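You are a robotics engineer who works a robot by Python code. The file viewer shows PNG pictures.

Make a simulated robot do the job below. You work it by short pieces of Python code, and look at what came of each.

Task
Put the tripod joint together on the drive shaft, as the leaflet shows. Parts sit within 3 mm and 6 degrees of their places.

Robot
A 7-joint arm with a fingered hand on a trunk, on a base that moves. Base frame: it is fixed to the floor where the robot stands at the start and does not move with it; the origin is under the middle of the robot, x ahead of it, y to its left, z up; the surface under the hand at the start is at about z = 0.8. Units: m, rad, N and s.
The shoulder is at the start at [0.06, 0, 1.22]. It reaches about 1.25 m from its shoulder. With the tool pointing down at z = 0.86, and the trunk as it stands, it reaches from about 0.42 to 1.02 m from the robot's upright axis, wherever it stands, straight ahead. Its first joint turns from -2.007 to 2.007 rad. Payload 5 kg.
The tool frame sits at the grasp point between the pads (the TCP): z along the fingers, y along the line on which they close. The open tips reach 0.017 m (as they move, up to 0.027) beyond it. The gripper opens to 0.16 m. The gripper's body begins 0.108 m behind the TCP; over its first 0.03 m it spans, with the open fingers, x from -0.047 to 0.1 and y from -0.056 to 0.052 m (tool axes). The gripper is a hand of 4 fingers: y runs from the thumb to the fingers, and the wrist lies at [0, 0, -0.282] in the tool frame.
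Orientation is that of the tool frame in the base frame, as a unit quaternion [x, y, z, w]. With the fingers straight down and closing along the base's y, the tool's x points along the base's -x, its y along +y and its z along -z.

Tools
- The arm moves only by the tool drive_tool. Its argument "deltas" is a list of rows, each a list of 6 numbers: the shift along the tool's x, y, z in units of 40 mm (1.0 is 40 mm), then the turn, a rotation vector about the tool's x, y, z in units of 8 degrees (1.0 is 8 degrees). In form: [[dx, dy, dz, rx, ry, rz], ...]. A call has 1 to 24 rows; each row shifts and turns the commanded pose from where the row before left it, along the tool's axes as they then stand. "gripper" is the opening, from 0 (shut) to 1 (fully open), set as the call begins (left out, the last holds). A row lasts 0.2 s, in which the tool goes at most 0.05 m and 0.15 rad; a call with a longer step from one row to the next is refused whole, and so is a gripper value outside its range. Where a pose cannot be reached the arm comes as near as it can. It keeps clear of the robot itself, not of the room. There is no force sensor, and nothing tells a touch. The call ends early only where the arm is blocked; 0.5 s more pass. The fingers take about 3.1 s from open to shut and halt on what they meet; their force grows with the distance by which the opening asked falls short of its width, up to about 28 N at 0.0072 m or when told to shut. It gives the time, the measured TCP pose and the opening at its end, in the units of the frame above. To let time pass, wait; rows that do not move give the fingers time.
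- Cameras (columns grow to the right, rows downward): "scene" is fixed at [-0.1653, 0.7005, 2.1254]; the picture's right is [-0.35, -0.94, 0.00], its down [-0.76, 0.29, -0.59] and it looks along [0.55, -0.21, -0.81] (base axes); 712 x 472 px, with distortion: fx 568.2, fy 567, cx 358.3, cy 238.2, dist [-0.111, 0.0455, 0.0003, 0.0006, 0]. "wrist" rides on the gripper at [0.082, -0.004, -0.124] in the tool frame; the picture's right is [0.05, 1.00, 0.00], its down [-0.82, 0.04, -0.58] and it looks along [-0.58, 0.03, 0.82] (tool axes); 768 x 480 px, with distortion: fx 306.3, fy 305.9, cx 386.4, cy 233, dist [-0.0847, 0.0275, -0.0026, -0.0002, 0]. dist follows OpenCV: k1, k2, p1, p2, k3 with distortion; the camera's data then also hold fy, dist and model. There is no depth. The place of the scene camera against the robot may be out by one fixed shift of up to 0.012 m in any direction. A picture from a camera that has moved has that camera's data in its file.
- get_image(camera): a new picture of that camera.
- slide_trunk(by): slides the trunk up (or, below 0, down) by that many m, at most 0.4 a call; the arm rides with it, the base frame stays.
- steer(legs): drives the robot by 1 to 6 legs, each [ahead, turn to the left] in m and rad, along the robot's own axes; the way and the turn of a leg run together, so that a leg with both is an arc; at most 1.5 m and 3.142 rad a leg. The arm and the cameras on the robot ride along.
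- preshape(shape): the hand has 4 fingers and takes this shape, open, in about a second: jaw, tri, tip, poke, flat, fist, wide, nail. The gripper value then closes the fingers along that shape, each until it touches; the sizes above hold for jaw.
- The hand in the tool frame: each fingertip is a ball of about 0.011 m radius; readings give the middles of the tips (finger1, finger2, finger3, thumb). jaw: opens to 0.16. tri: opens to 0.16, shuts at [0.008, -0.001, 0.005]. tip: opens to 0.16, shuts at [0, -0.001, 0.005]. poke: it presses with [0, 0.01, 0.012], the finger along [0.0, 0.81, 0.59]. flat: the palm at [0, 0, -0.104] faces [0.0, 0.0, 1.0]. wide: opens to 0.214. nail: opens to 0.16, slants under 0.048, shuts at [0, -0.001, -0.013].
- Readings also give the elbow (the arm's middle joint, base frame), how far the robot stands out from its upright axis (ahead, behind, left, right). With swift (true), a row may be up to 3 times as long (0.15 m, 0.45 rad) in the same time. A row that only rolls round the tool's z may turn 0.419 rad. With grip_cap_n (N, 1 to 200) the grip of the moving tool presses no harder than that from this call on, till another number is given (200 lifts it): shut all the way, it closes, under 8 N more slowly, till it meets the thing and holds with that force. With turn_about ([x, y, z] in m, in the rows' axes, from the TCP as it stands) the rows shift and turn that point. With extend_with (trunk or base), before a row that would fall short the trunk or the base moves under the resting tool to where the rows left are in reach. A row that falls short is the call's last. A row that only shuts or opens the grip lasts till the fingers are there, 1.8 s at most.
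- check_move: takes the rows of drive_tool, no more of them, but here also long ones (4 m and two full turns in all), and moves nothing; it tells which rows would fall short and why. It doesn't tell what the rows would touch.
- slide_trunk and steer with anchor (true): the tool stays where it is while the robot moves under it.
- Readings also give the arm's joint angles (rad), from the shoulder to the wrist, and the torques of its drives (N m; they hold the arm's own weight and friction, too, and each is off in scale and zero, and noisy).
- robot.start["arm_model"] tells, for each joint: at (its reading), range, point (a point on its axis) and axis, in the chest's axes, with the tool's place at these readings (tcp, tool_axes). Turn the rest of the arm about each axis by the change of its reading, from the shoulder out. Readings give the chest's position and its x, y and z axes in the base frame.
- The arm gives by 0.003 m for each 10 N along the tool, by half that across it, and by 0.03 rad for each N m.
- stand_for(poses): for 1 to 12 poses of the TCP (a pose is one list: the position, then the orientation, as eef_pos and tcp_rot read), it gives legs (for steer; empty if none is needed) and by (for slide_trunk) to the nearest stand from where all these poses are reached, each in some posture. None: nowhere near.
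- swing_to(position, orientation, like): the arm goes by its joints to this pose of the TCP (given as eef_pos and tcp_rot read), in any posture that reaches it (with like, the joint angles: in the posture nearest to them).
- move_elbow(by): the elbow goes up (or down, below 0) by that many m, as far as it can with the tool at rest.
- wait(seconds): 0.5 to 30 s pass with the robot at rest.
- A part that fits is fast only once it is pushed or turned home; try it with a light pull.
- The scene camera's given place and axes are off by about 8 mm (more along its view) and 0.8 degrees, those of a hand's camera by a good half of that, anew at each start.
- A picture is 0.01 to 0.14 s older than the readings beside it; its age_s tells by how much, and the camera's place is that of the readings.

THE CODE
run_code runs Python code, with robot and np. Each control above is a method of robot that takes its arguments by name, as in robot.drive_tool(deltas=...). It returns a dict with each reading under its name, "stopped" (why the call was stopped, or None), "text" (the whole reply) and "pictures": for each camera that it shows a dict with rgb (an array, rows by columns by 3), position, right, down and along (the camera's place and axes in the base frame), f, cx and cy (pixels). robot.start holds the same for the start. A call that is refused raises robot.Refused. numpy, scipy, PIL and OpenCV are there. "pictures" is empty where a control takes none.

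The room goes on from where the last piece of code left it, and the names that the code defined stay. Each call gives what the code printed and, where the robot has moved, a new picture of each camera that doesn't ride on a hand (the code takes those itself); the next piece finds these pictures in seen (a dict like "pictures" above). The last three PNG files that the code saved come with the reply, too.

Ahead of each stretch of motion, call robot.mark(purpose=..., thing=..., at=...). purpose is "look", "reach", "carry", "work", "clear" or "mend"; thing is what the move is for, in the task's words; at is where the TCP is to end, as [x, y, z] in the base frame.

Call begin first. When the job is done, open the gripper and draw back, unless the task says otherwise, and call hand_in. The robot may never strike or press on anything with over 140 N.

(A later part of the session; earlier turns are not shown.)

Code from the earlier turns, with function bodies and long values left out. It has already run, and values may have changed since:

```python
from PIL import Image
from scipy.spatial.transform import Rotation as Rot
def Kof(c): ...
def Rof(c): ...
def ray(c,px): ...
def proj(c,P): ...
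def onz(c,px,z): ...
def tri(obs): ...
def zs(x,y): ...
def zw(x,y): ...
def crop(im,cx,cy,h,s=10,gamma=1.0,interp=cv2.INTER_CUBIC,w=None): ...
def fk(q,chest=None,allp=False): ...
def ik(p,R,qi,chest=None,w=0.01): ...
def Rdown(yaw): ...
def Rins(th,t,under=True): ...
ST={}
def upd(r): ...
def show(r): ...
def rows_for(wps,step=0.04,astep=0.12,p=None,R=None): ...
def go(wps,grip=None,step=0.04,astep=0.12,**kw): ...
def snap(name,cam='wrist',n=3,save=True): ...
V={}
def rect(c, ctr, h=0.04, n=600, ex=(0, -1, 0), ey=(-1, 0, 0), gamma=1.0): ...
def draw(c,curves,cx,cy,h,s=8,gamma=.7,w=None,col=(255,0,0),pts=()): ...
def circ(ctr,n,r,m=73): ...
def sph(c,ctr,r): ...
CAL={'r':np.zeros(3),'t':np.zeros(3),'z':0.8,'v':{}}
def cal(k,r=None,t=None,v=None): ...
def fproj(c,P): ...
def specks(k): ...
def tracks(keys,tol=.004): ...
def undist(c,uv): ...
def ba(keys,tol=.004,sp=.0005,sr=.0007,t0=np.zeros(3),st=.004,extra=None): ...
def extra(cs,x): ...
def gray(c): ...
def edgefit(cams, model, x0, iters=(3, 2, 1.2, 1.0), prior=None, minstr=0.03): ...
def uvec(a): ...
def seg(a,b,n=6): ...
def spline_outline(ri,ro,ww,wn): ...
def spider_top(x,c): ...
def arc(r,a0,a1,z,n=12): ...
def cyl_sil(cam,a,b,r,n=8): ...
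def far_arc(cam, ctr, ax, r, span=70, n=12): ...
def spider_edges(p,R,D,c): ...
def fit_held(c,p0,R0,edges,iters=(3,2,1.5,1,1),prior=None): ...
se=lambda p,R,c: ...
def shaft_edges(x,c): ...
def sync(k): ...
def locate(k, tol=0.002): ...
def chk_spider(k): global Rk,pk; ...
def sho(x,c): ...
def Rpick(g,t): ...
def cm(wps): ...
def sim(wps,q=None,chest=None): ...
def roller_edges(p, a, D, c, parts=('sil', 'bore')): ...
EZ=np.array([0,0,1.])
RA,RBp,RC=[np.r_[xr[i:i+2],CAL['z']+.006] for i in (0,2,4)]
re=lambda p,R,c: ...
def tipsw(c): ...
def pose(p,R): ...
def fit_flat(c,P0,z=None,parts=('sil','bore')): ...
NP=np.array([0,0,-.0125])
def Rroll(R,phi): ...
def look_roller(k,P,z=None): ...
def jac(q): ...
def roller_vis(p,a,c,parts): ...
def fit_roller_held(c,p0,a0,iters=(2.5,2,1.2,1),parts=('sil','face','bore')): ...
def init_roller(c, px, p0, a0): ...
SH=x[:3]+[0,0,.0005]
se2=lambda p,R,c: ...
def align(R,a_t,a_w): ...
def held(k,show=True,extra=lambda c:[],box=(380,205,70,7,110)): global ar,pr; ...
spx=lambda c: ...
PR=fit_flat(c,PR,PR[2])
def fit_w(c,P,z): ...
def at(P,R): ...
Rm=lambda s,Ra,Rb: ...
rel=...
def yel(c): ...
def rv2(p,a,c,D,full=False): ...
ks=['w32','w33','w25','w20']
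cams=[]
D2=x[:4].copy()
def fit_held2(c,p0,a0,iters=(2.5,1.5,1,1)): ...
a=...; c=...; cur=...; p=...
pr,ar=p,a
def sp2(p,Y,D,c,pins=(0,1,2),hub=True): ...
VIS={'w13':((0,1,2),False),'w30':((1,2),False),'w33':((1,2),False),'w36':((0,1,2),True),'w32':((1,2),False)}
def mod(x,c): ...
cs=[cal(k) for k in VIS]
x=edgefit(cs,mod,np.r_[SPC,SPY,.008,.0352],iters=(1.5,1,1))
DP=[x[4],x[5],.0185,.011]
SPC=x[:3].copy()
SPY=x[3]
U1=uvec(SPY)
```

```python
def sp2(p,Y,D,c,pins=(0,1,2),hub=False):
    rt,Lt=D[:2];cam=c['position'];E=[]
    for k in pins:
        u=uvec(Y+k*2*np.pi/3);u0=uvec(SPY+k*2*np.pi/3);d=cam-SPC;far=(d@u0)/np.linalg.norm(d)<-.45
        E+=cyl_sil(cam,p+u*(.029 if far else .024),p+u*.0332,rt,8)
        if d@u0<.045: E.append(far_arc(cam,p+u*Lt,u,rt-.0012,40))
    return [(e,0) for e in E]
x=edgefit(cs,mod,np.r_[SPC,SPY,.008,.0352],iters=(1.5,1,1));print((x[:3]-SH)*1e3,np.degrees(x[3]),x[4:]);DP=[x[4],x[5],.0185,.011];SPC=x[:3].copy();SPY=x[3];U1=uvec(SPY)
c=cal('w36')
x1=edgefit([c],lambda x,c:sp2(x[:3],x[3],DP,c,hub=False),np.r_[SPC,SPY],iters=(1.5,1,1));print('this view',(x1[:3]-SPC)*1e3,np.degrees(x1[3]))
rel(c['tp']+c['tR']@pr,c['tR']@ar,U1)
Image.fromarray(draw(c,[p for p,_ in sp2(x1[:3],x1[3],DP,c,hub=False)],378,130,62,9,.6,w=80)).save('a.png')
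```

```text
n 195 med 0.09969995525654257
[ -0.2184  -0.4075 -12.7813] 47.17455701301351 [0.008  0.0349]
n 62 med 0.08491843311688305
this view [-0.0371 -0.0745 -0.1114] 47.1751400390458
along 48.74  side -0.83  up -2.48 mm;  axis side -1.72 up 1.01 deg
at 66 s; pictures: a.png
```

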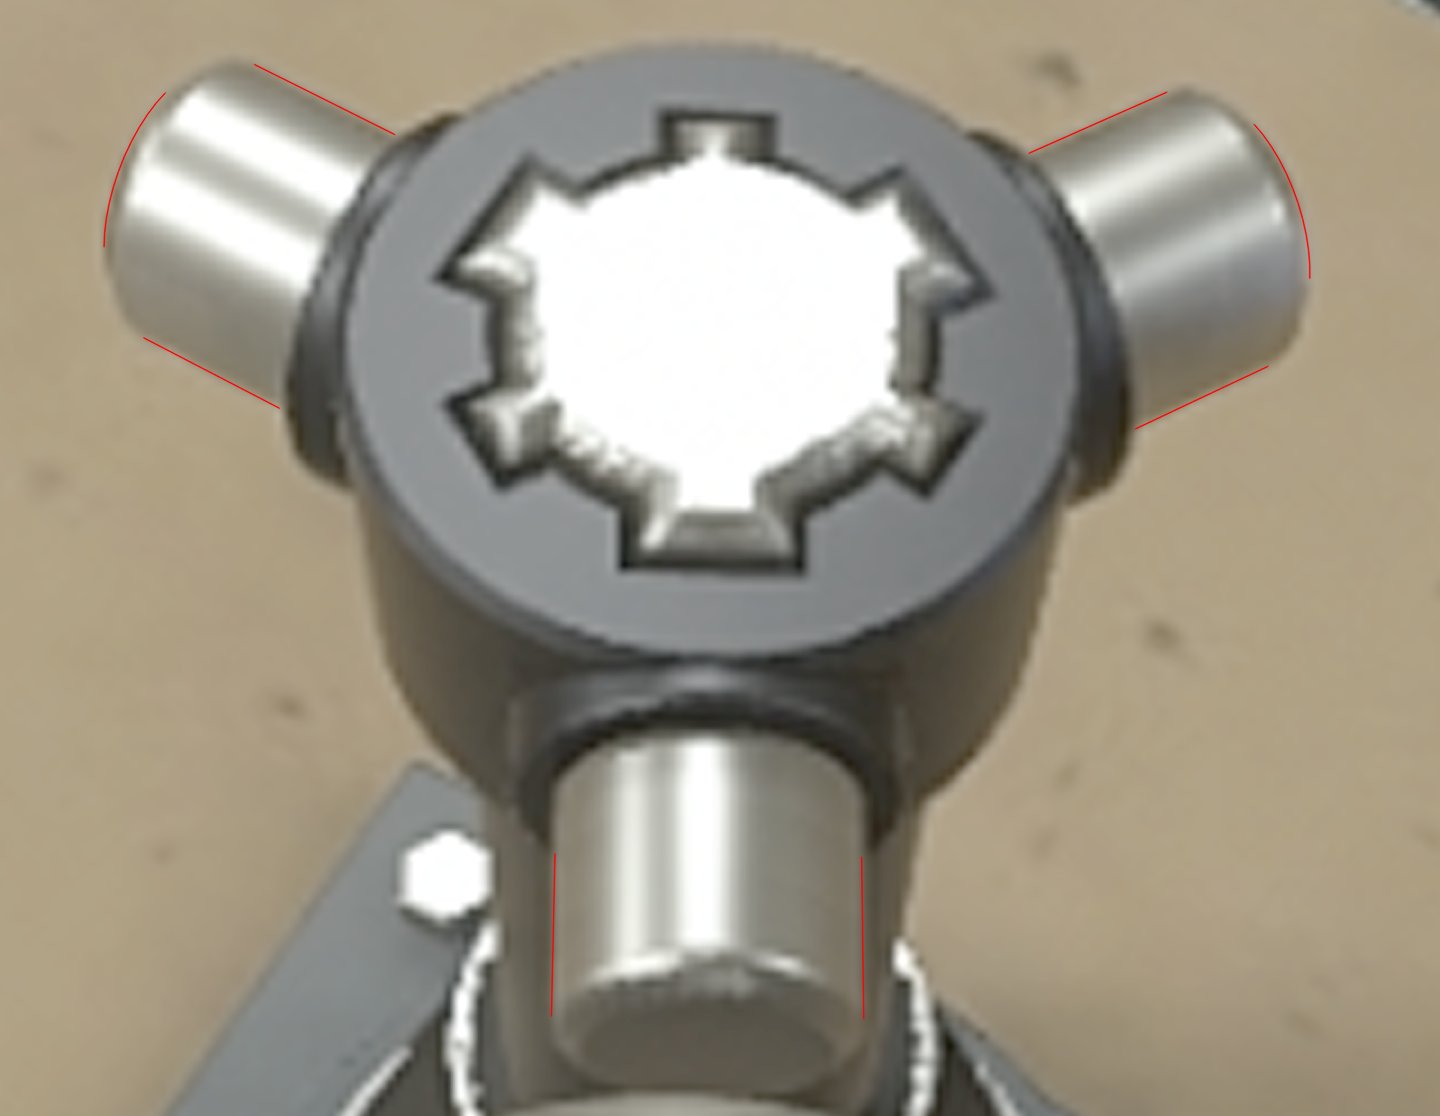

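```python
def held(k,u,pins=(0,1,2),box=(380,170,90,6,120),iters=(2.5,1.5,1,1)):
    global pr,ar,SPV
    snap(k,save=False);c=locate(k);pr,ar,cur=fit_held2(c,pr,ar,iters);P=c['tp']+c['tR']@pr;A=c['tR']@ar
    cur2=[];SPV=SPC.copy()
    if pins:
        x1=edgefit([c],lambda x,c:sp2(x[:3],x[3],DP,c,pins),np.r_[SPC,SPY],iters=(2,1,1),prior=np.array([.0004,.0004,.0004,.01]));SPV=x1[:3]
        print('spider in this view',(x1[:3]-SPC)*1e3,round(np.degrees(x1[3]),2));cur2=[p for p,_ in sp2(x1[:3],x1[3],DP,c,pins)]
    print('in hand',pr*1e3,ar);rel(P-(SPV-SPC),A,u)
    Image.fromarray(draw(c,cur+cur2,*box[:4],.6,w=box[4])).save('a.png');return P,A
def toward(k,u,al,turn=1.0):
    sync(k);R=ST['cR'];R=Rm(turn,R,align(R,ar,-u));return (SPV+al*u-R@pr,R)
SPV=x1[:3]
w=toward('w36',U1,.0432)
r=go([w+(.003,)])
P,A=held('w37',U1)
```

```text
t 67.1 stop None p [0.6488 0.2793 0.9953] dp(mm) [-1.  -0.9  1.1] dR(deg) [ 0.16 -0.07  0.34] open 0.0212
  q [-0.323  1.134  0.433  1.115 -0.503  1.874 -1.607] tq [2.45, -45.87, 4.94, -13.55, -0.16, 1.48, -0.49] chest [0.0002 0.0023 1.2196]
w37 specks 63 med 0.06 v [ 0.53 -0.02  0.2   0.17 -0.96  0.45] cam-cmd [-0.6 -0.8  0.4] [ 0.21 -0.01  0.2 ]
n 134 med 0.1915313069591554
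n 63 med 0.09404464971237271
spider in this view [-0.0617 -0.0186 -0.1794] 47.22
in hand [ 1.1438 -1.5552  0.1894] [0.583  0.0354 0.8117]
along 41.56  side -0.02  up -0.52 mm;  axis side -1.47 up 3.19 deg
at 67 s; pictures: scene, a.png
```

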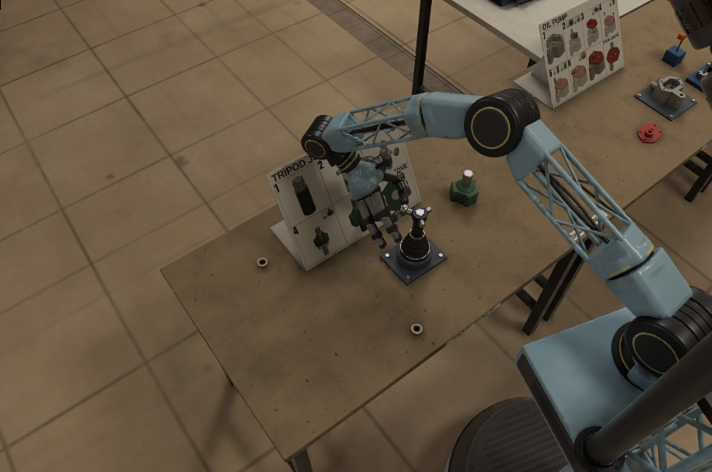

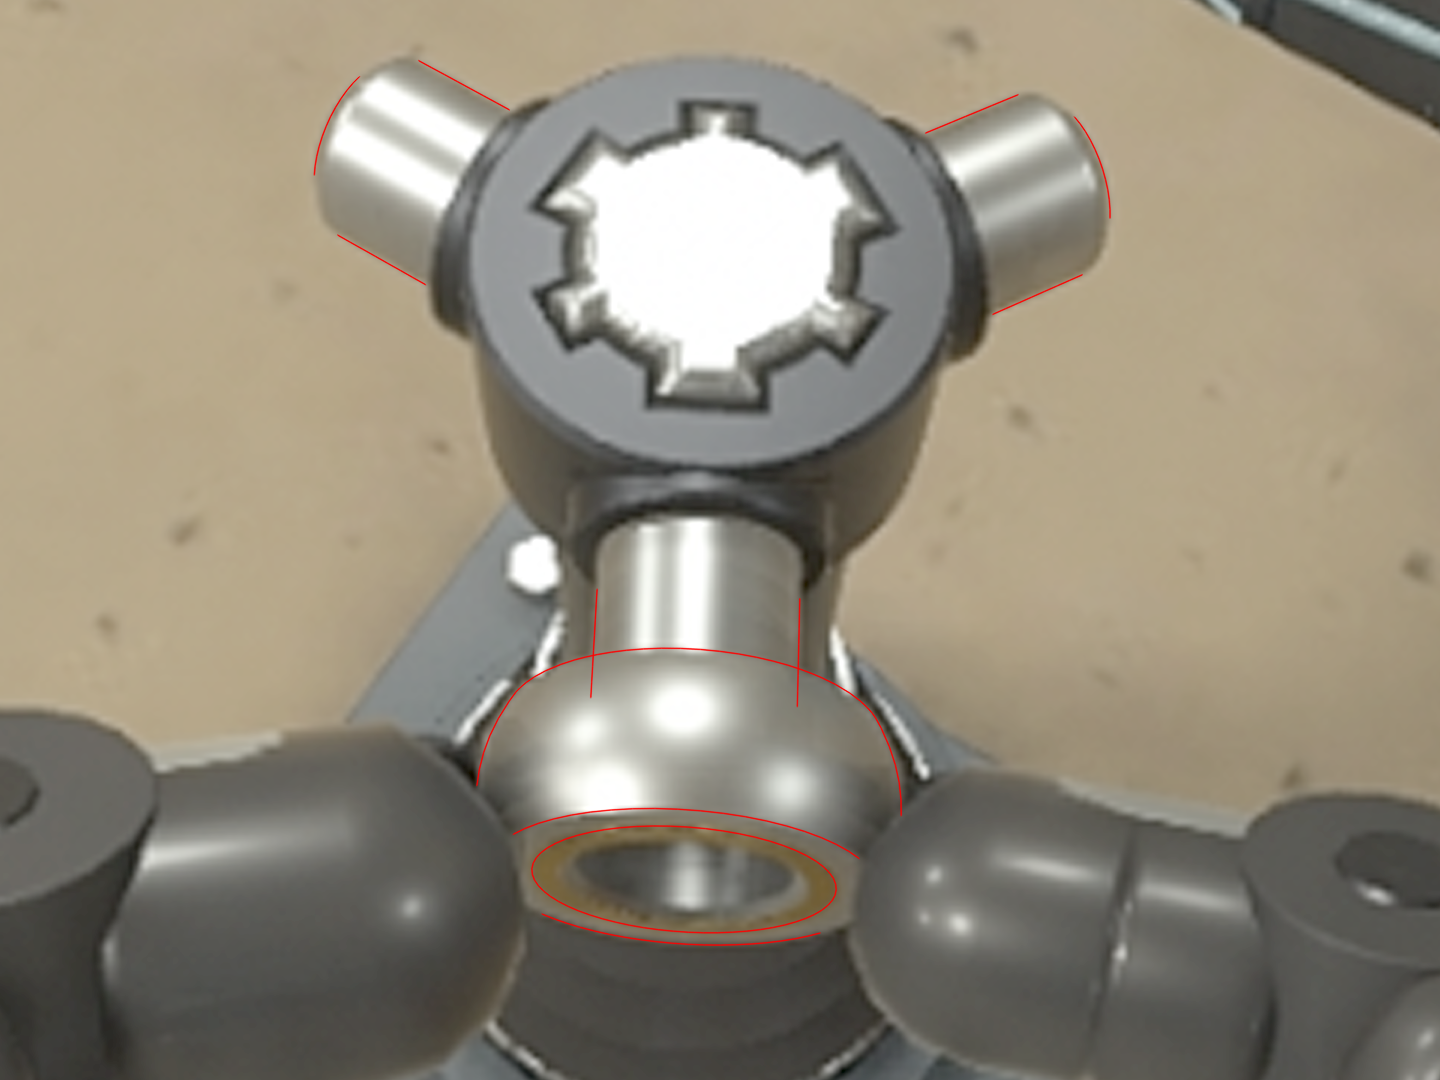

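```python
sync('w37');R=ST['cR'];Rf=align(R,ar,-U1);pq=pr+np.array([0,0,.0004])
robot.mark(purpose='work',thing='roller',at=(SPV+.027*U1).tolist())
w=[(SPV+al*U1+[0,0,dz]-Rm(s,R,Rf)@pq,Rm(s,R,Rf)) for al,dz,s in [(.0410,.0001,.8),(.0375,.0001,1),(.033,0,1),(.029,0,1),(.0265,0,1)]]
r=go(w);print(r['fingertips'])
P,A=held('w38',U1,pins=(1,2),iters=(4,2.5,1.5,1,1),box=(380,185,70,7,110))
```

```text
t 68.6 stop None p [0.6396 0.2708 0.9947] dp(mm) [ 0.6  2.2 -0.6] dR(deg) [-0.15 -0.2  -0.43] open 0.0206
  q [-0.33   1.138  0.424  1.138 -0.513  1.904 -1.616] tq [1.76, -46.47, 5.57, -12.73, 0.25, 2.02, -0.41] chest [0.0005 0.0023 1.2196]
[[0.0294, 0.1014, 0.0009], [0.0003, 0.0196, -0.011], [-0.0301, 0.1014, 0.0012], [-0.0006, -0.0258, -0.0132]]
w38 specks 81 med 0.07 v [ 0.45  0.3   0.94  1.83 -0.69 -0.11] cam-cmd [ 0.4  2.5 -0.3] [-0.04 -0.17 -0.28]
n 131 med 0.16662399180466558
n 51 med 0.0820454024724233
spider in this view [ 0.1668  0.3726 -0.1713] 48.36
in hand [ 0.8985 -1.961   0.6024] [0.5439 0.0317 0.8385]
along 28.28  side 0.90  up -0.55 mm;  axis side -0.09 up 2.80 deg
at 69 s; pictures: scene, a.png
```

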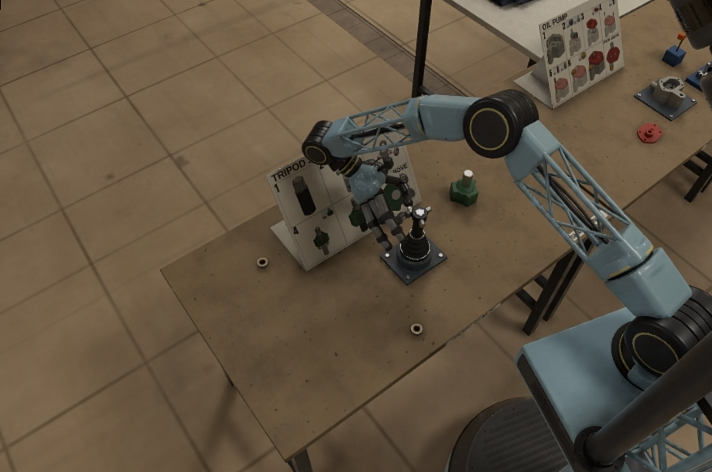

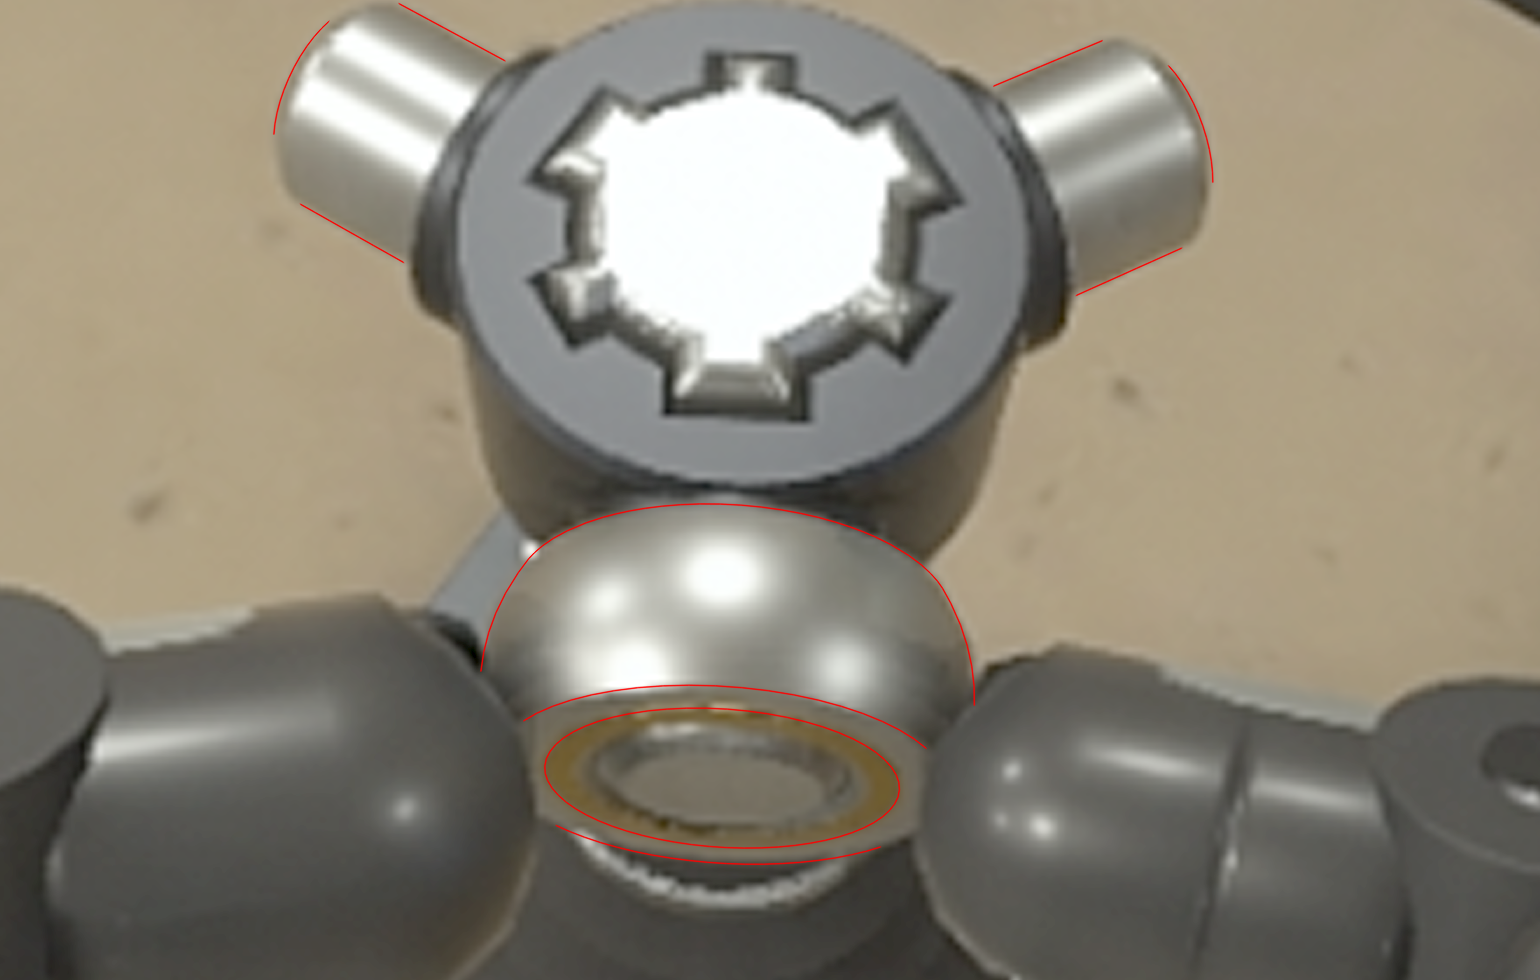

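```python
def collar(x,c):
    E=[]
    for k in {'w36':(0,),'w37':(0,),'w33':(1,2),'w32':(1,2)}[c['name']]:
        u=uvec(SPY+k*2*np.pi/3);p=SPC+u*x[0];d=c['position']-p;m=d-u*(d@u);m/=np.linalg.norm(m);e=np.cross(u,m)
        E.append((np.array([p+.008*(np.cos(t)*m+np.sin(t)*e) for t in np.radians(np.linspace(-55,55,14))]),0))
    return E
for k in ['w36','w37','w33','w32']: print(k,edgefit([cal(k)],collar,[.0217],iters=(2,1,1))*1e3)
```

```text
n 10 med 0.14722535122440908
w36 [21.1481]
n 14 med 0.3244453006340575
w37 [21.3076]
n 16 med 0.08219003004418425
w33 [21.425]
n 27 med 0.17772812969013546
w32 [21.1193]
at 69 s; pictures: none, as the robot has not moved
```

```python
R=ST['cR'];Pc=ST['cp']+R@pr;v=np.cross(EZ,U1)
Rf=Rot.from_rotvec(v*np.radians(2.0)).as_matrix()@R
print((R@ar)[2],(Rf@ar)[2])
r=go([(Pc-.0018*U1-.0006*v+[0,0,.0004]-Rf@pr,Rf,.001)])
P,A=held('w39',U1,pins=(1,2),iters=(3,2,1.5,1,1),box=(380,185,70,7,110))
```

```text
-0.04737905707184501 -0.01249007493926157
t 69.6 stop None p [0.6376 0.2685 0.996 ] dp(mm) [-0.6  1.6  0.3] dR(deg) [ 0.   -0.3  -0.45] open 0.0209
  q [-0.335  1.154  0.417  1.119 -0.515  1.937 -1.621] tq [2.81, -46.42, 4.11, -12.66, -0.39, 2.38, -0.44] chest [0.0005 0.0025 1.2196]
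w39 specks 81 med 0.06 v [-0.39 -0.08  0.4   0.97  0.18  1.63] cam-cmd [ 0.4  2.2 -0.1] [-0.01 -0.17 -0.32]
n 136 med 0.18919944670811692
n 49 med 0.09864536416819963
spider in this view [ 0.1321  0.1136 -0.2946] 47.09
in hand [ 0.6401 -1.8736  0.6264] [0.5366 0.0271 0.8434]
along 26.64  side 0.36  up -0.06 mm;  axis side 0.13 up 1.33 deg
at 70 s; pictures: scene, a.png
```

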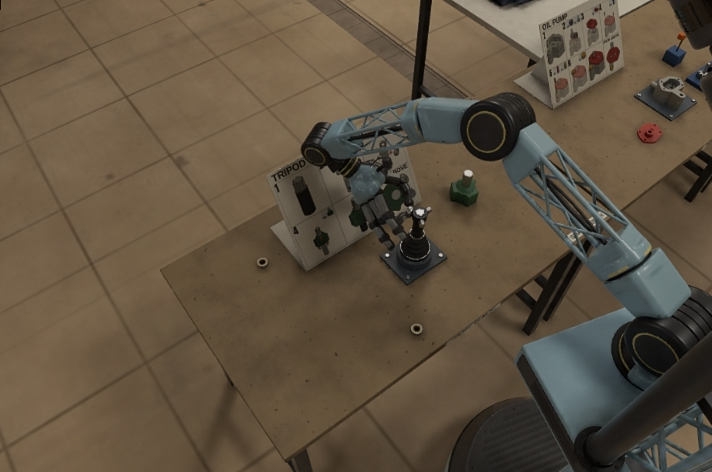

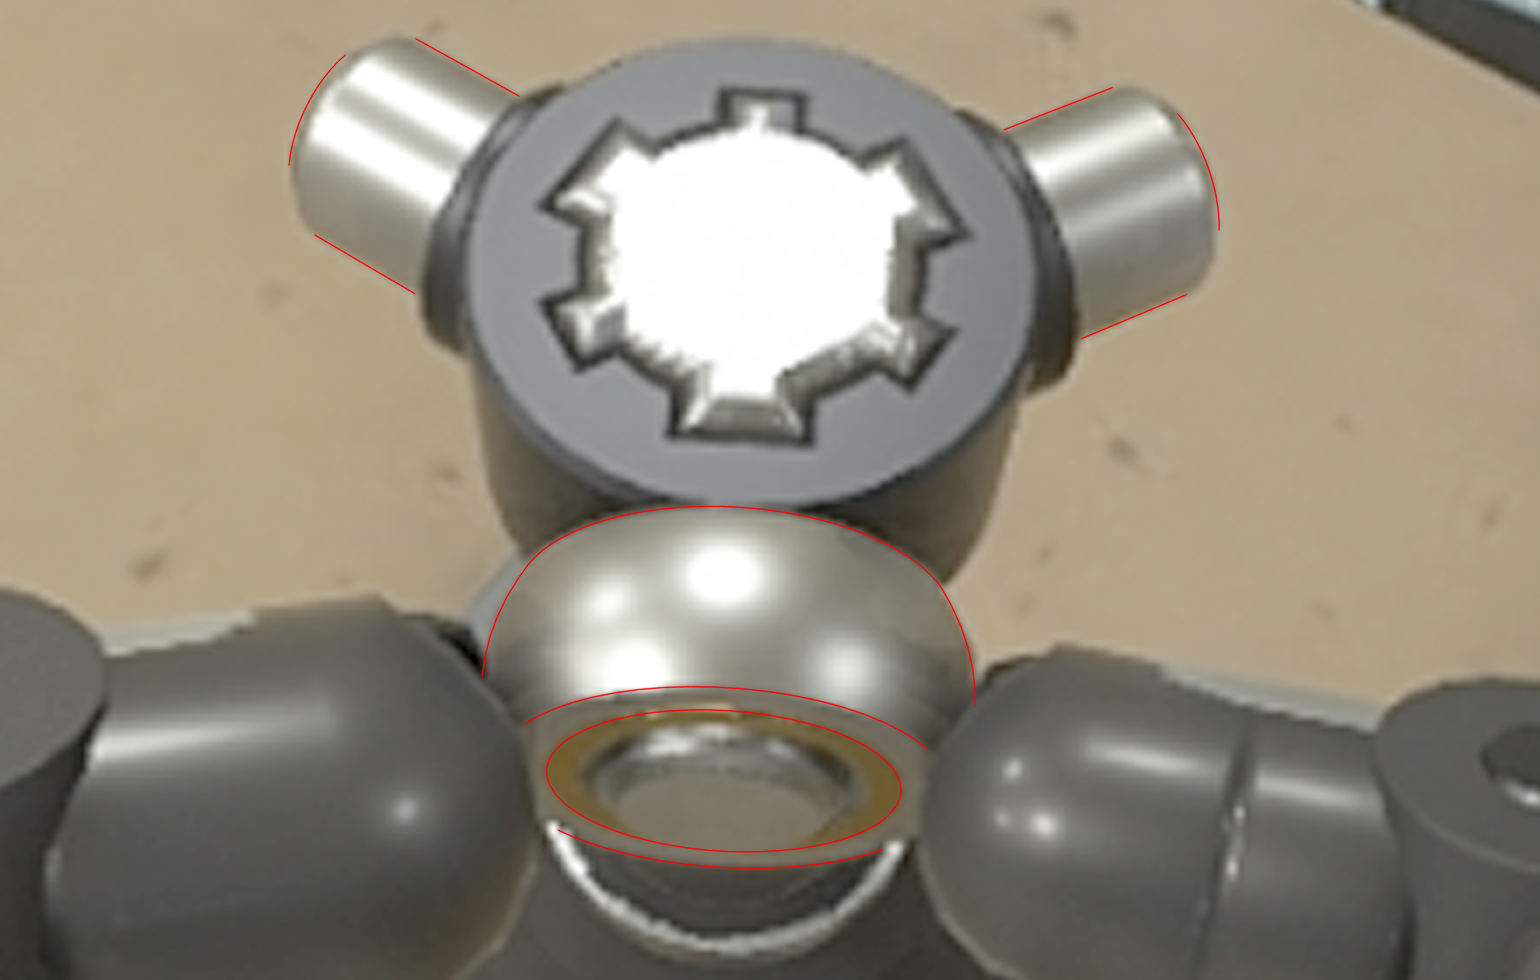

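```python
c=cal('w18')
def on_toolx(c,px,x):
    o,d=ray(c,px);o=c['tR'].T@(o-c['tp']);d=c['tR'].T@d;return o+d*(x-o[0])/d[0]
for px,x in [((229,212),.013),((118,275),.016),((57,310),.015),((62,400),0.0),((50,470),0)]: print(px,on_toolx(c,px,x))
e1=onz(c,(151,197),.803);e2=onz(c,(0,70),.803);print('base plate edge',e1,e2)
c14=cal('w14');print(onz(c14,(164,183),.803),onz(c14,(0,19),.803))
TL,e=tri([(cal('w0'),(523,269)),(cal('w7'),(422,467)),(cal('w6'),(415,442))]);print('top left',TL,e)
BL,e=tri([(cal('w0'),(476,117)),(cal('w1'),(471,158)),(cal('w2'),(480,249))]);print('bottom left',BL,e)
dl=(e1-e2)[:2];dl/=np.linalg.norm(dl);nl=np.array([-dl[1],dl[0]]);print(np.degrees(np.arctan2(dl[1],dl[0])),[(p[:2]-e1[:2])@nl for p in (RA,TL,BL)])
```

```text
(229, 212) [ 0.013  -0.0573 -0.0202]
(118, 275) [ 0.016  -0.0722 -0.0594]
(57, 310) [ 0.015  -0.0794 -0.0714]
(62, 400) [ 0.     -0.0746 -0.0858]
(50, 470) [ 0.     -0.065  -0.0988]
base plate edge [0.8602 0.6023 0.803 ] [0.7543 0.5714 0.803 ]
[0.8614 0.6012 0.803 ] [0.7371 0.5661 0.803 ]
top left [0.8169 0.5804 1.069 ] [np.float64(0.005384354786561394), np.float64(0.003439161528243478), np.float64(0.001970508746213061)]
bottom left [0.6792 0.547  0.8034] [np.float64(0.0008188409128288607), np.float64(0.0012250883724030258), np.float64(0.0007712889268747243)]
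16.276458725390825 [np.float64(0.08038614267494754), np.float64(-0.008886211045141104), np.float64(-0.0024265393429532167)]
at 70 s; pictures: none, as the robot has not moved
```

```python
sync('w39');p=ST['cp'].copy();R=ST['cR'].copy()
robot.mark(purpose='clear',thing='roller',at=(p-.03*R[:,2]).tolist())
r=go([(p+.0012*U1,None),(p+.0015*U1,None)],grip=.042/.16);print(r['fingertips'])
r=go([(p-.012*R[:,2]+[0,0,.004],None,.008),(p-.03*R[:,2]+[0,0,.02],None,.025)])
snap('w40',save=False);c=locate('w40')
def fit_on_pin(c,k,al0=.027):
    u=uvec(SPY+k*2*np.pi/3);p,a,cur=fit_held2(c,c['tR'].T@(SPC+al0*u-c['tp']),-c['tR'].T@u);rel(c['tp']+c['tR']@p,c['tR']@a,u);return cur
cur=fit_on_pin(c,0)
Image.fromarray(draw(c,cur,*fproj(c,SPC+.01*U1)[0][0].round(),65,7,.6,w=90)).save('b.png')
sync('w40')
RAp=Rroll(Rpick(215,7),-1.2);GA=np.r_[RA[:2],CAL['z']+.0105]-RAp@NP;NL=np.r_[nl,0]
robot.mark(purpose='reach',thing='roller',at=GA.tolist())
w=[([.665,.38,1.08],Rm(.5,R,RAp)),([.66,.56,1.03],RAp),([.705,.68,.92],None),(GA+.026*NL+[0,0,.055],None,.035),(GA+[0,0,.02],None,.018)]
rr=cm(w+[(GA,None)])
if 'every row is in reach' in rr['text']:
    r=go(w,step=.045,astep=.135);RA,d=look_roller('w41',RA);Image.fromarray(V['w41']['rgb']).save('c.png')
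```

```text
t 70.7 stop None p [0.6371 0.269  0.9965] dp(mm) [-2.6 -1.2  0.9] dR(deg) [-0.03 -0.16  0.02] open 0.0345
  q [-0.337  1.154  0.417  1.119 -0.513  1.939 -1.621] tq [2.52, -47.12, 4.81, -13.11, -0.27, 1.41, -0.43] chest [0.0003 0.0023 1.2196]
[[0.0304, 0.1108, -0.0032], [0.0001, 0.0294, -0.011], [-0.0297, 0.1107, -0.0037], [0.0002, -0.032, -0.0136]]
t 72.1 stop None p [0.6551 0.2871 1.0324] dp(mm) [-0.  -0.7  0.1] dR(deg) [-0.08 -0.18 -0.08] open 0.0408
  q [-0.393  1.14   0.346  1.019 -0.469  2.011 -1.682] tq [1.17, -46.87, 3.69, -13.83, -0.39, 1.53, -0.42] chest [ 0.0011 -0.0007  1.2189]
w40 specks 89 med 0.07 v [-0.85  0.44  1.2  -0.41 -0.27 -0.68] cam-cmd [-1.3 -0.2  0.1] [ 0.1  -0.04  0.02]
n 132 med 0.19756678883220688
along 26.44  side 0.32  up -2.27 mm;  axis side 0.38 up 0.80 deg
10 every row is in reach
fingertips at the last pose, as now bent (base frame): [[0.648, 0.735, 0.809], [0.726, 0.677, 0.808], [0.697, 0.769, 0.818], [0.764, 0.623, 0.81]]
t 76.6 stop None p [0.7441 0.6511 0.8157] dp(mm) [-1.8 -2.4 -2.6] dR(deg) [-0.18  0.07  0.01] open 0.0408
  q [-0.621  1.353  0.379  0.789 -0.45   0.939 -1.244] tq [2.16, -51.4, 4.35, -15.99, -0.22, -0.66, -0.38] chest [0.0009 0.0007 1.2184]
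w41 specks 17 med 0.17 v [ 1.18  0.8  -0.51  0.42  0.51 -0.61] cam-cmd [-0.1 -1.7 -3.1] [-0.26  0.07  0.17]
n 53 med 0.1574593256874889
roller [0.7453 0.6525 0.8062] tips [[0.6488, 0.7347, 0.8281], [0.7261, 0.6776, 0.8267], [0.6972, 0.7691, 0.8357], [0.7635, 0.623, 0.8278]] 
mid-roller mm [-1.1387 -1.3443 21.0449]
at 77 s; pictures: scene, b.png, a.png, c.png
```

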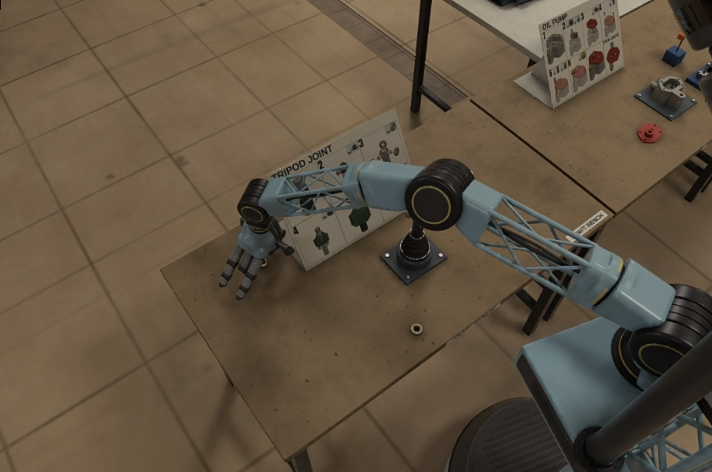

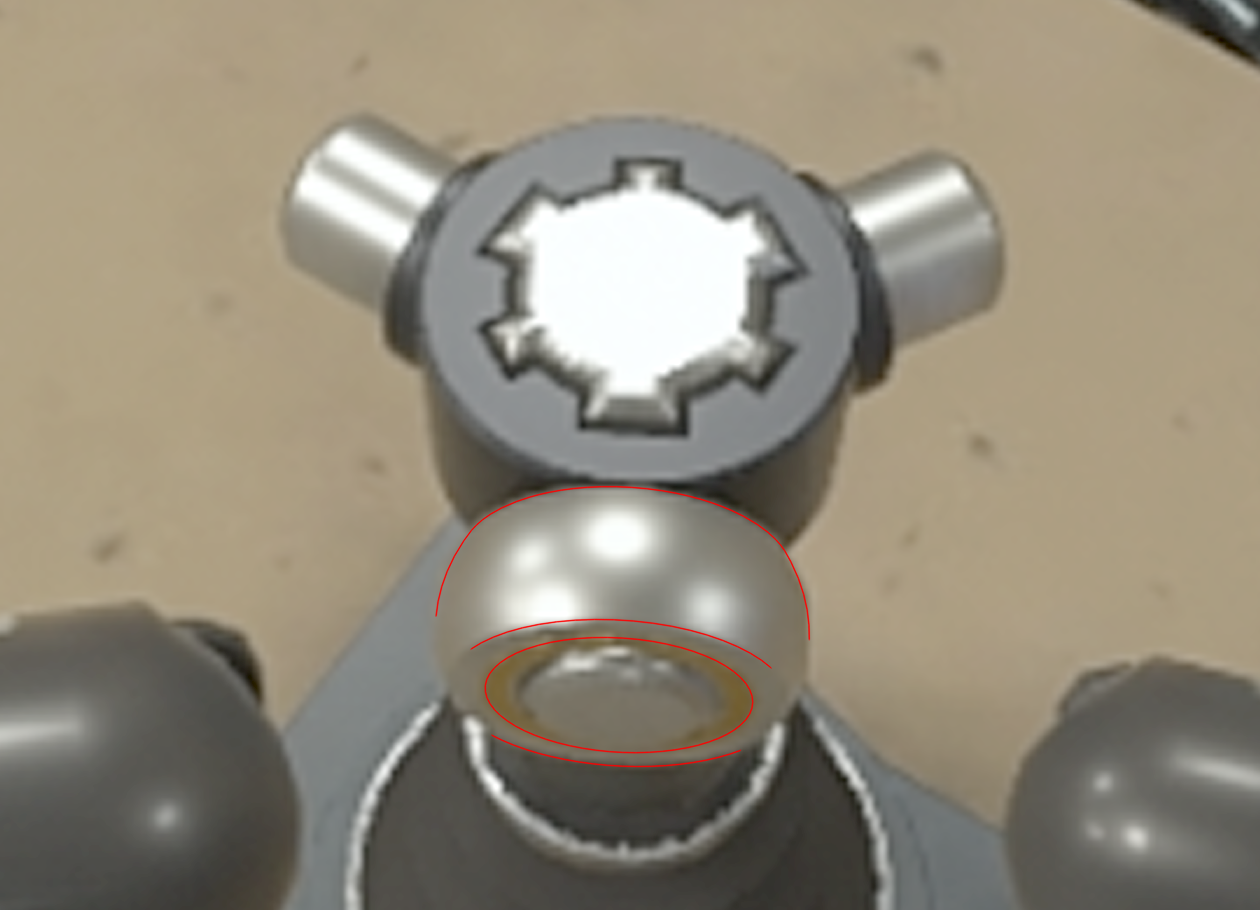

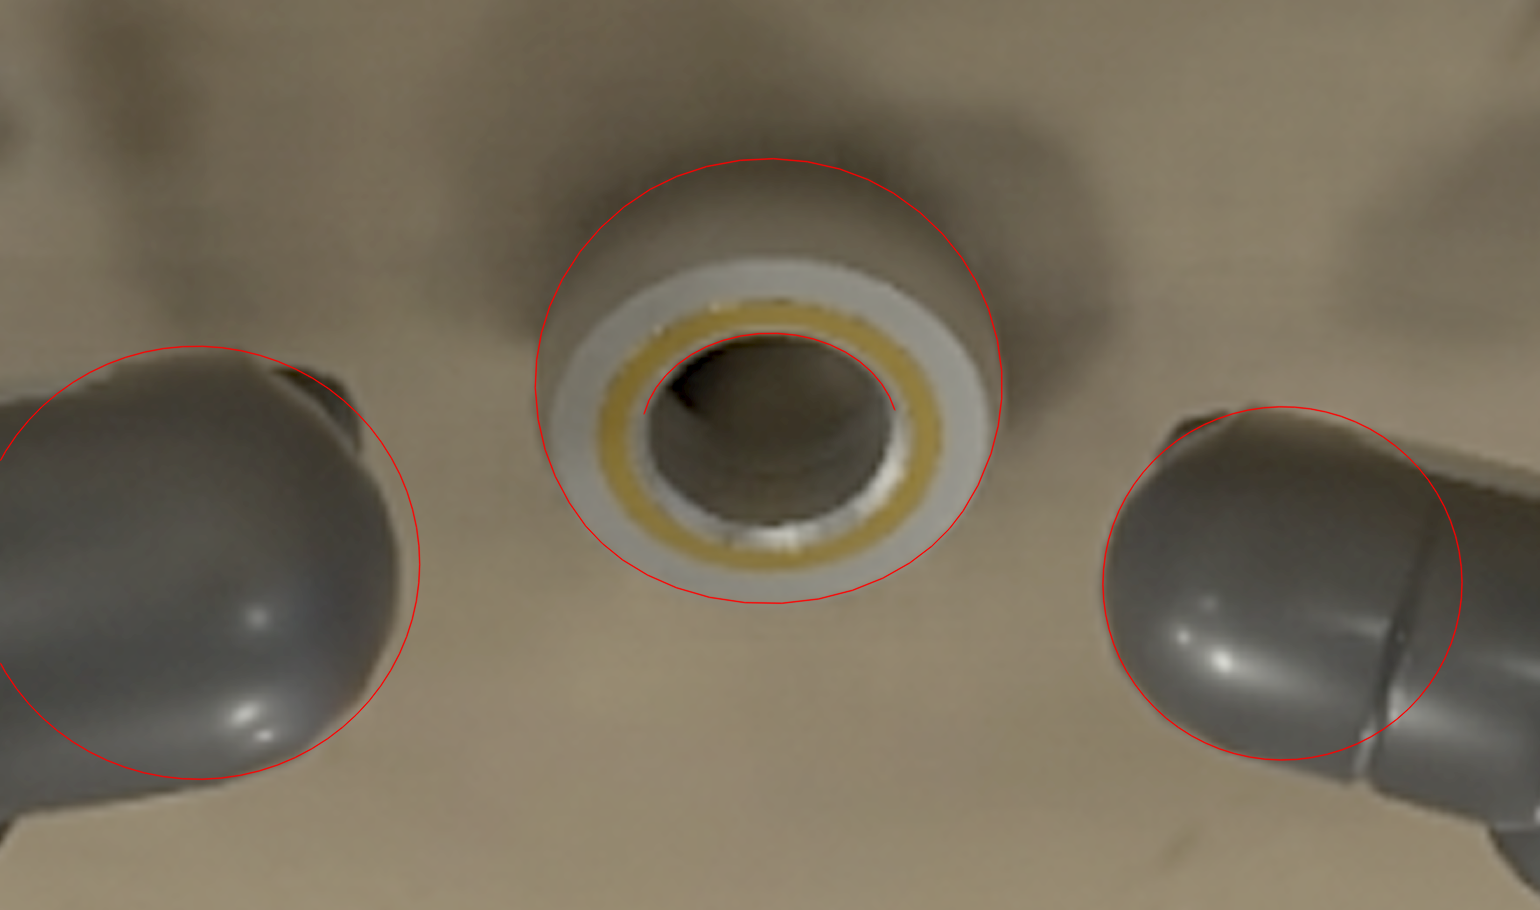

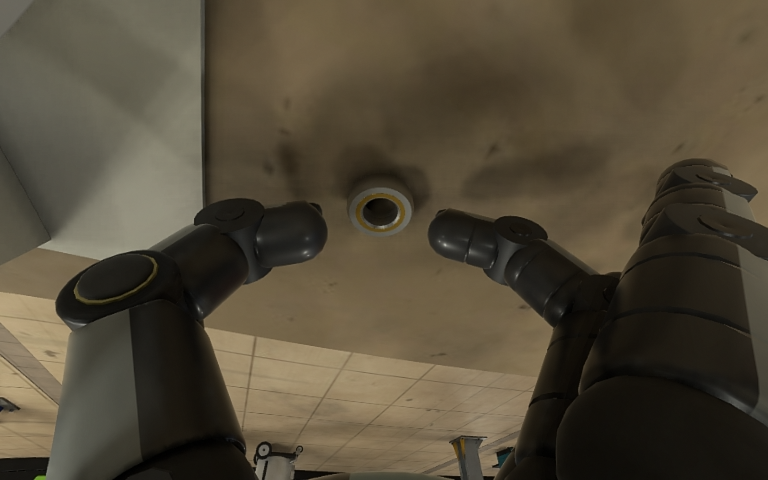

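```python
def pick_roller(k,P,k2):
    global pr,ar
    sync(k);R=ST['cR'];c=cal(k)
    p=P-R@np.array([.0010,-.0006,-.0068]);p[2]=CAL['z']-.0028
    r=go([(p+[0,0,.009],None,.007),(p,None,.0045)]);print(r['fingertips'])
    snap(k2+'a',save=False);c=locate(k2+'a');pr,ar,cur=fit_held2(c,c['tR'].T@(P-c['tp']),-c['tR'].T@EZ);print('before closing',pr*1e3,ar)
    r=go([(ST['cp'],None)]*7,grip=0,grip_cap_n=10);print(r['fingertips'])
    snap(k2+'b',save=False)
pick_roller('w41',RA,'w42')
U2=uvec(SPY+2*np.pi/3)
robot.mark(purpose='carry',thing='roller',at=(SPC+.027*U2).tolist())
r=go([(ST['cp']+[0,0,.009],None,.003),(ST['cp']+[0,0,.025]+.004*NL,None,.008)]);print(r['fingertips'])
snap('w43',save=False)
Image.fromarray(np.vstack([crop(V[k]['rgb'],380,222,48,7,.6,w=110) for k in ['w42b','w43']])).save('a.png')
```

```text
t 77.6 stop None p [0.7464 0.6542 0.7997] dp(mm) [0.  0.1 2.3] dR(deg) [ 0.08  0.   -0.27] open 0.0412
  q [-0.63   1.388  0.377  0.749 -0.45   0.942 -1.251] tq [1.96, -51.22, 3.73, -15.11, -0.31, -0.77, -0.34] chest [0.0007 0.0006 1.2184]
[[0.0297, 0.124, -0.0142], [-0.0002, 0.0327, -0.0109], [-0.0301, 0.1242, -0.0148], [0.0006, -0.0334, -0.0133]]
w42a specks 16 med 0.2 v [ 0.96  0.4  -0.25  0.06 -0.05  0.24] cam-cmd [0.1 0.7 2.3] [ 0.04  0.05 -0.02]
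n 126 med 0.09731804917195117
before closing [ 1.5841 -0.9322 -6.4348] [ 0.1169 -0.0196  0.993 ]
t 79.5 stop None p [0.746  0.6552 0.8018] dp(mm) [-0.4  1.1  4.4] dR(deg) [ 0.52  0.5  -0.23] open 0.0238
  q [-0.623  1.386  0.386  0.75  -0.445  0.942 -1.258] tq [4.75, -48.13, 2.16, -13.76, -0.98, -0.32, -0.41] chest [0.0004 0.0004 1.2185]
[[0.0297, 0.1156, -0.0064], [-0.0008, 0.0209, -0.0121], [-0.0298, 0.1047, 0.0002], [0.0005, -0.0264, -0.0141]]
t 81.4 stop None p [0.7464 0.6604 0.8231] dp(mm) [1.1 2.4 0.7] dR(deg) [-0.04 -0.03 -0.16] open 0.0222
  q [-0.634  1.36   0.38   0.75  -0.445  0.967 -1.248] tq [2.17, -51.83, 4.17, -16.32, -0.22, -0.5, -0.4] chest [0.0008 0.0006 1.2184]
[[0.0297, 0.1006, 0.0031], [-0.0005, 0.0209, -0.011], [-0.0301, 0.0951, 0.0041], [-0.0003, -0.0251, -0.0141]]
at 81 s; pictures: scene, a.png
```

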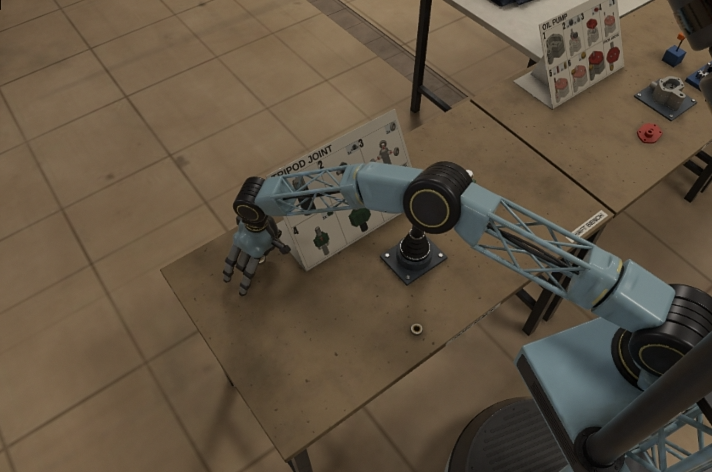

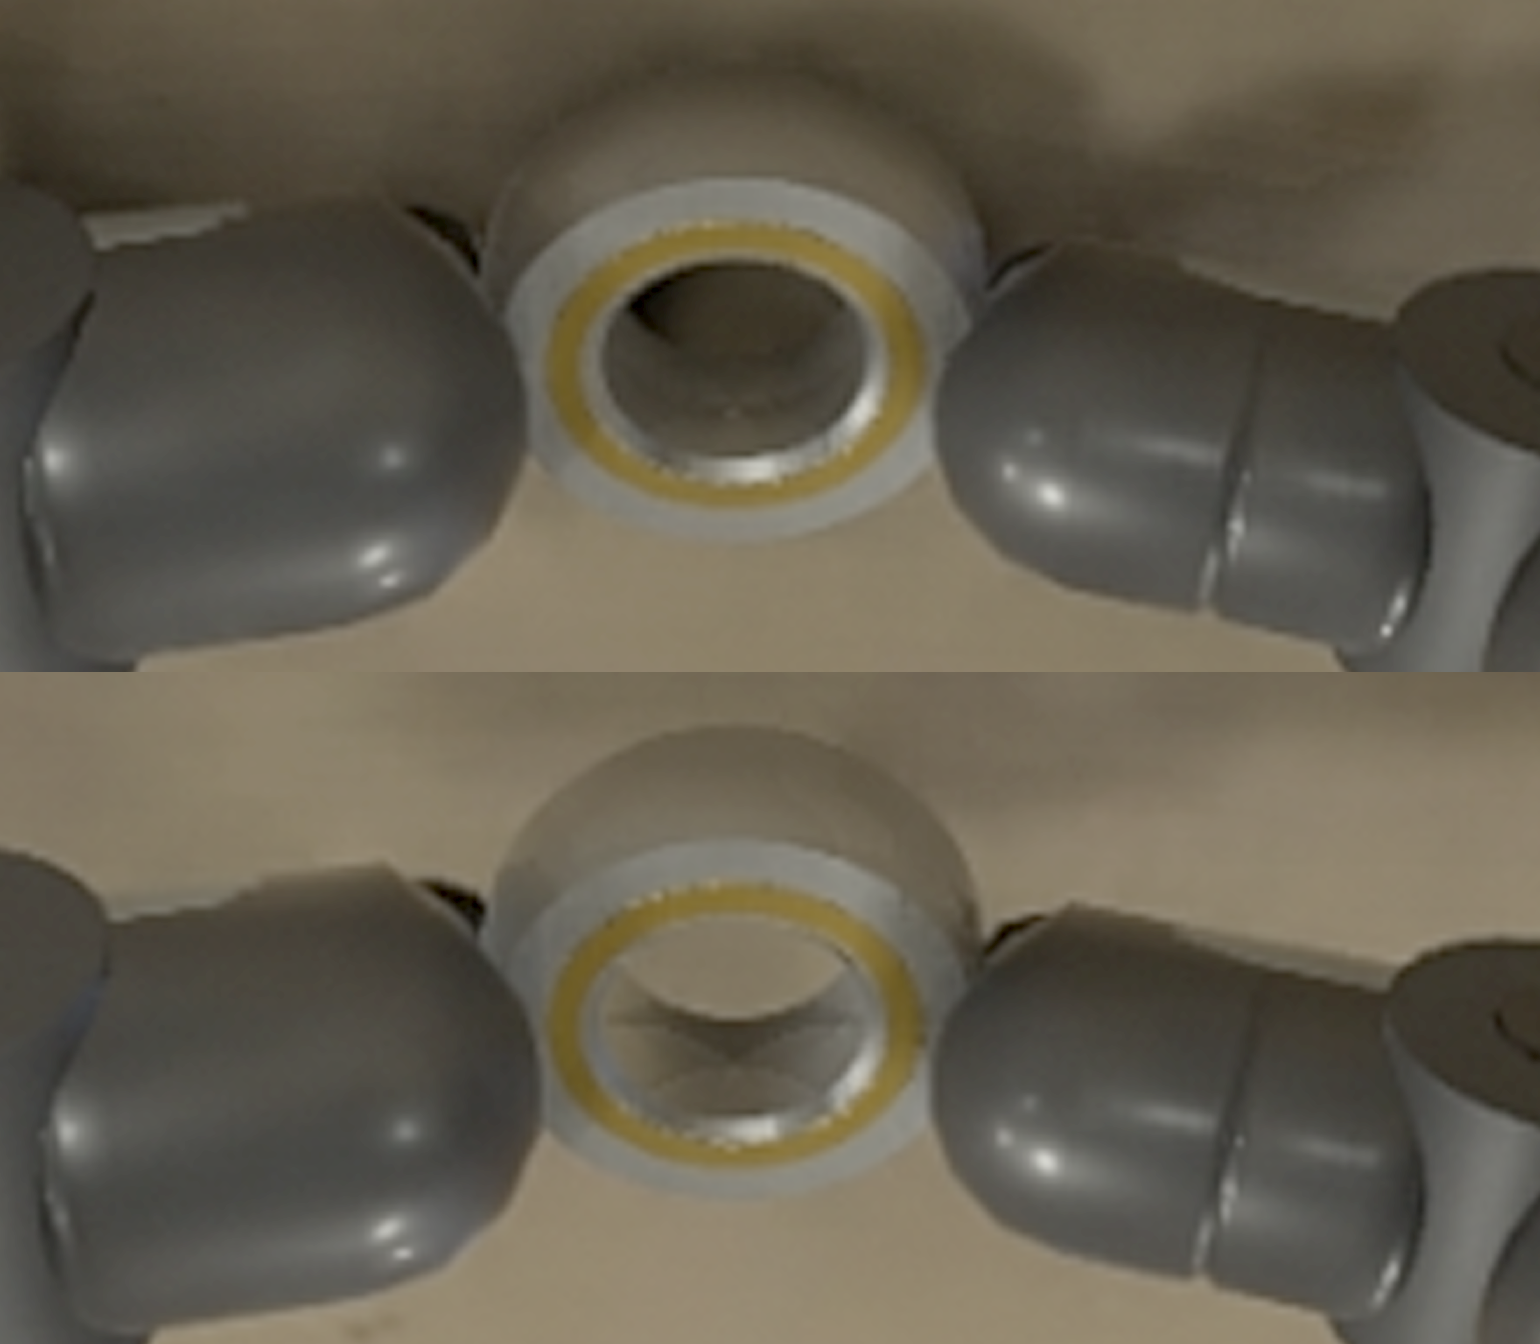

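```python
c=locate('w43');pr,ar,cur=fit_held2(c,init_roller(c,(270+735/7,174+354/7),np.array([.002,-.0013,-.002]),ar),ar);print(pr*1e3,ar)
sync('w43');p=ST['cp'].copy();Ra=ST['cR'].copy()
RI=align(Rins(np.degrees(SPY)+120,7,False),ar,-U2)
w=[(p+.025*NL+[-.01,0,.03],None,.022),([.68,.68,.94],None,.04),([.60,.56,1.03],Rins(100,62,False)),([.55,.38,1.04],Rins(140,28,False)),at(SPC+.075*U2+[0,.02,.012],RI),at(SPC+.05*U2,RI)+(.015,)]
sim(w+[at(SPC+.027*U2,RI)]);rr=cm(w+[at(SPC+.027*U2,RI)])
print(len(rows_for(w,.045,.135)[0]))
```

```text
w43 specks 20 med 0.21 v [ 0.71 -0.04  0.47  0.47  0.2  -0.06] cam-cmd [0.8 2.1 1.5] [ 0.03 -0.1   0.03]
n 136 med 0.09694965401408064
[ 2.3896 -1.4744 -3.4749] [ 0.1222 -0.0223  0.9923]
[-0.67  1.33  0.38  0.74 -0.44  1.   -1.22] 0.0
[-0.66  1.13  0.39  0.99 -0.43  0.97 -1.14] 0.0
[-0.7   1.02  0.46  1.1  -0.7   1.53 -2.09] 0.0
[-0.83  0.76  0.3   1.93 -1.3   1.39 -2.01] 0.0
[-0.91  0.89  0.11  2.35 -1.92  1.56 -1.51] 0.0
[-0.86  0.91  0.06  2.36 -2.    1.55 -1.47] 0.0
[-0.84  0.91  0.04  2.34 -2.04  1.52 -1.49] 0.0
15 every row is in reach
fingertips at the last pose, as now bent (base frame): [[0.578, 0.152, 1.023], [0.58, 0.233, 0.995], [0.573, 0.158, 0.963], [0.589, 0.278, 0.995]]
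30
at 81 s; pictures: scene
```

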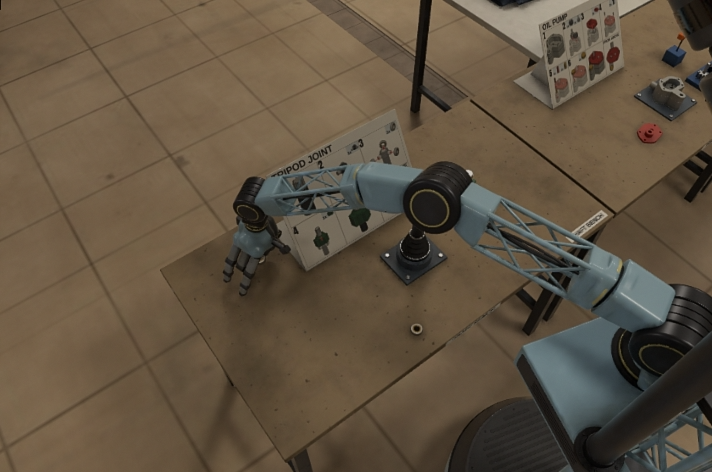

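```python
r=go(w,step=.045,astep=.135);print(r['fingertips'])
P,A=held('w44',U2,pins=(1,2),iters=(4,2.5,1.5,1,1),box=(380,175,90,6,120))
Image.fromarray(V['w44']['rgb']).save('b.png')
```

```text
t 88.2 stop None p [0.5737 0.2541 0.9935] dp(mm) [-1.8 -2.1  0.2] dR(deg) [-0.31 -0.2   0.2 ] open 0.021
  q [-0.906  0.916  0.019  2.36  -1.988  1.52  -1.457] tq [2.08, -32.63, -1.62, -2.52, -0.02, 1.88, -0.48] chest [0.0003 0.0011 1.2197]
[[0.03, 0.0967, 0.0043], [0.0001, 0.0203, -0.0111], [-0.0297, 0.0934, 0.005], [-0.0011, -0.0252, -0.0142]]
w44 specks 31 med 0.13 v [ 1.08  0.69  0.8   0.06 -0.37 -0.07] cam-cmd [-0.9 -1.8 -0.1] [-0.41 -0.16  0.08]
n 135 med 0.10057076132322021
n 27 med 0.10050411617106979
spider in this view [-0.1219 -0.2663 -0.2393] 47.68
in hand [ 2.6057 -1.7019 -1.7583] [ 0.1224 -0.0719  0.9899]
along 48.69  side 1.45  up 0.16 mm;  axis side 2.93 up -0.26 deg
at 88 s; pictures: scene, a.png, b.png
```

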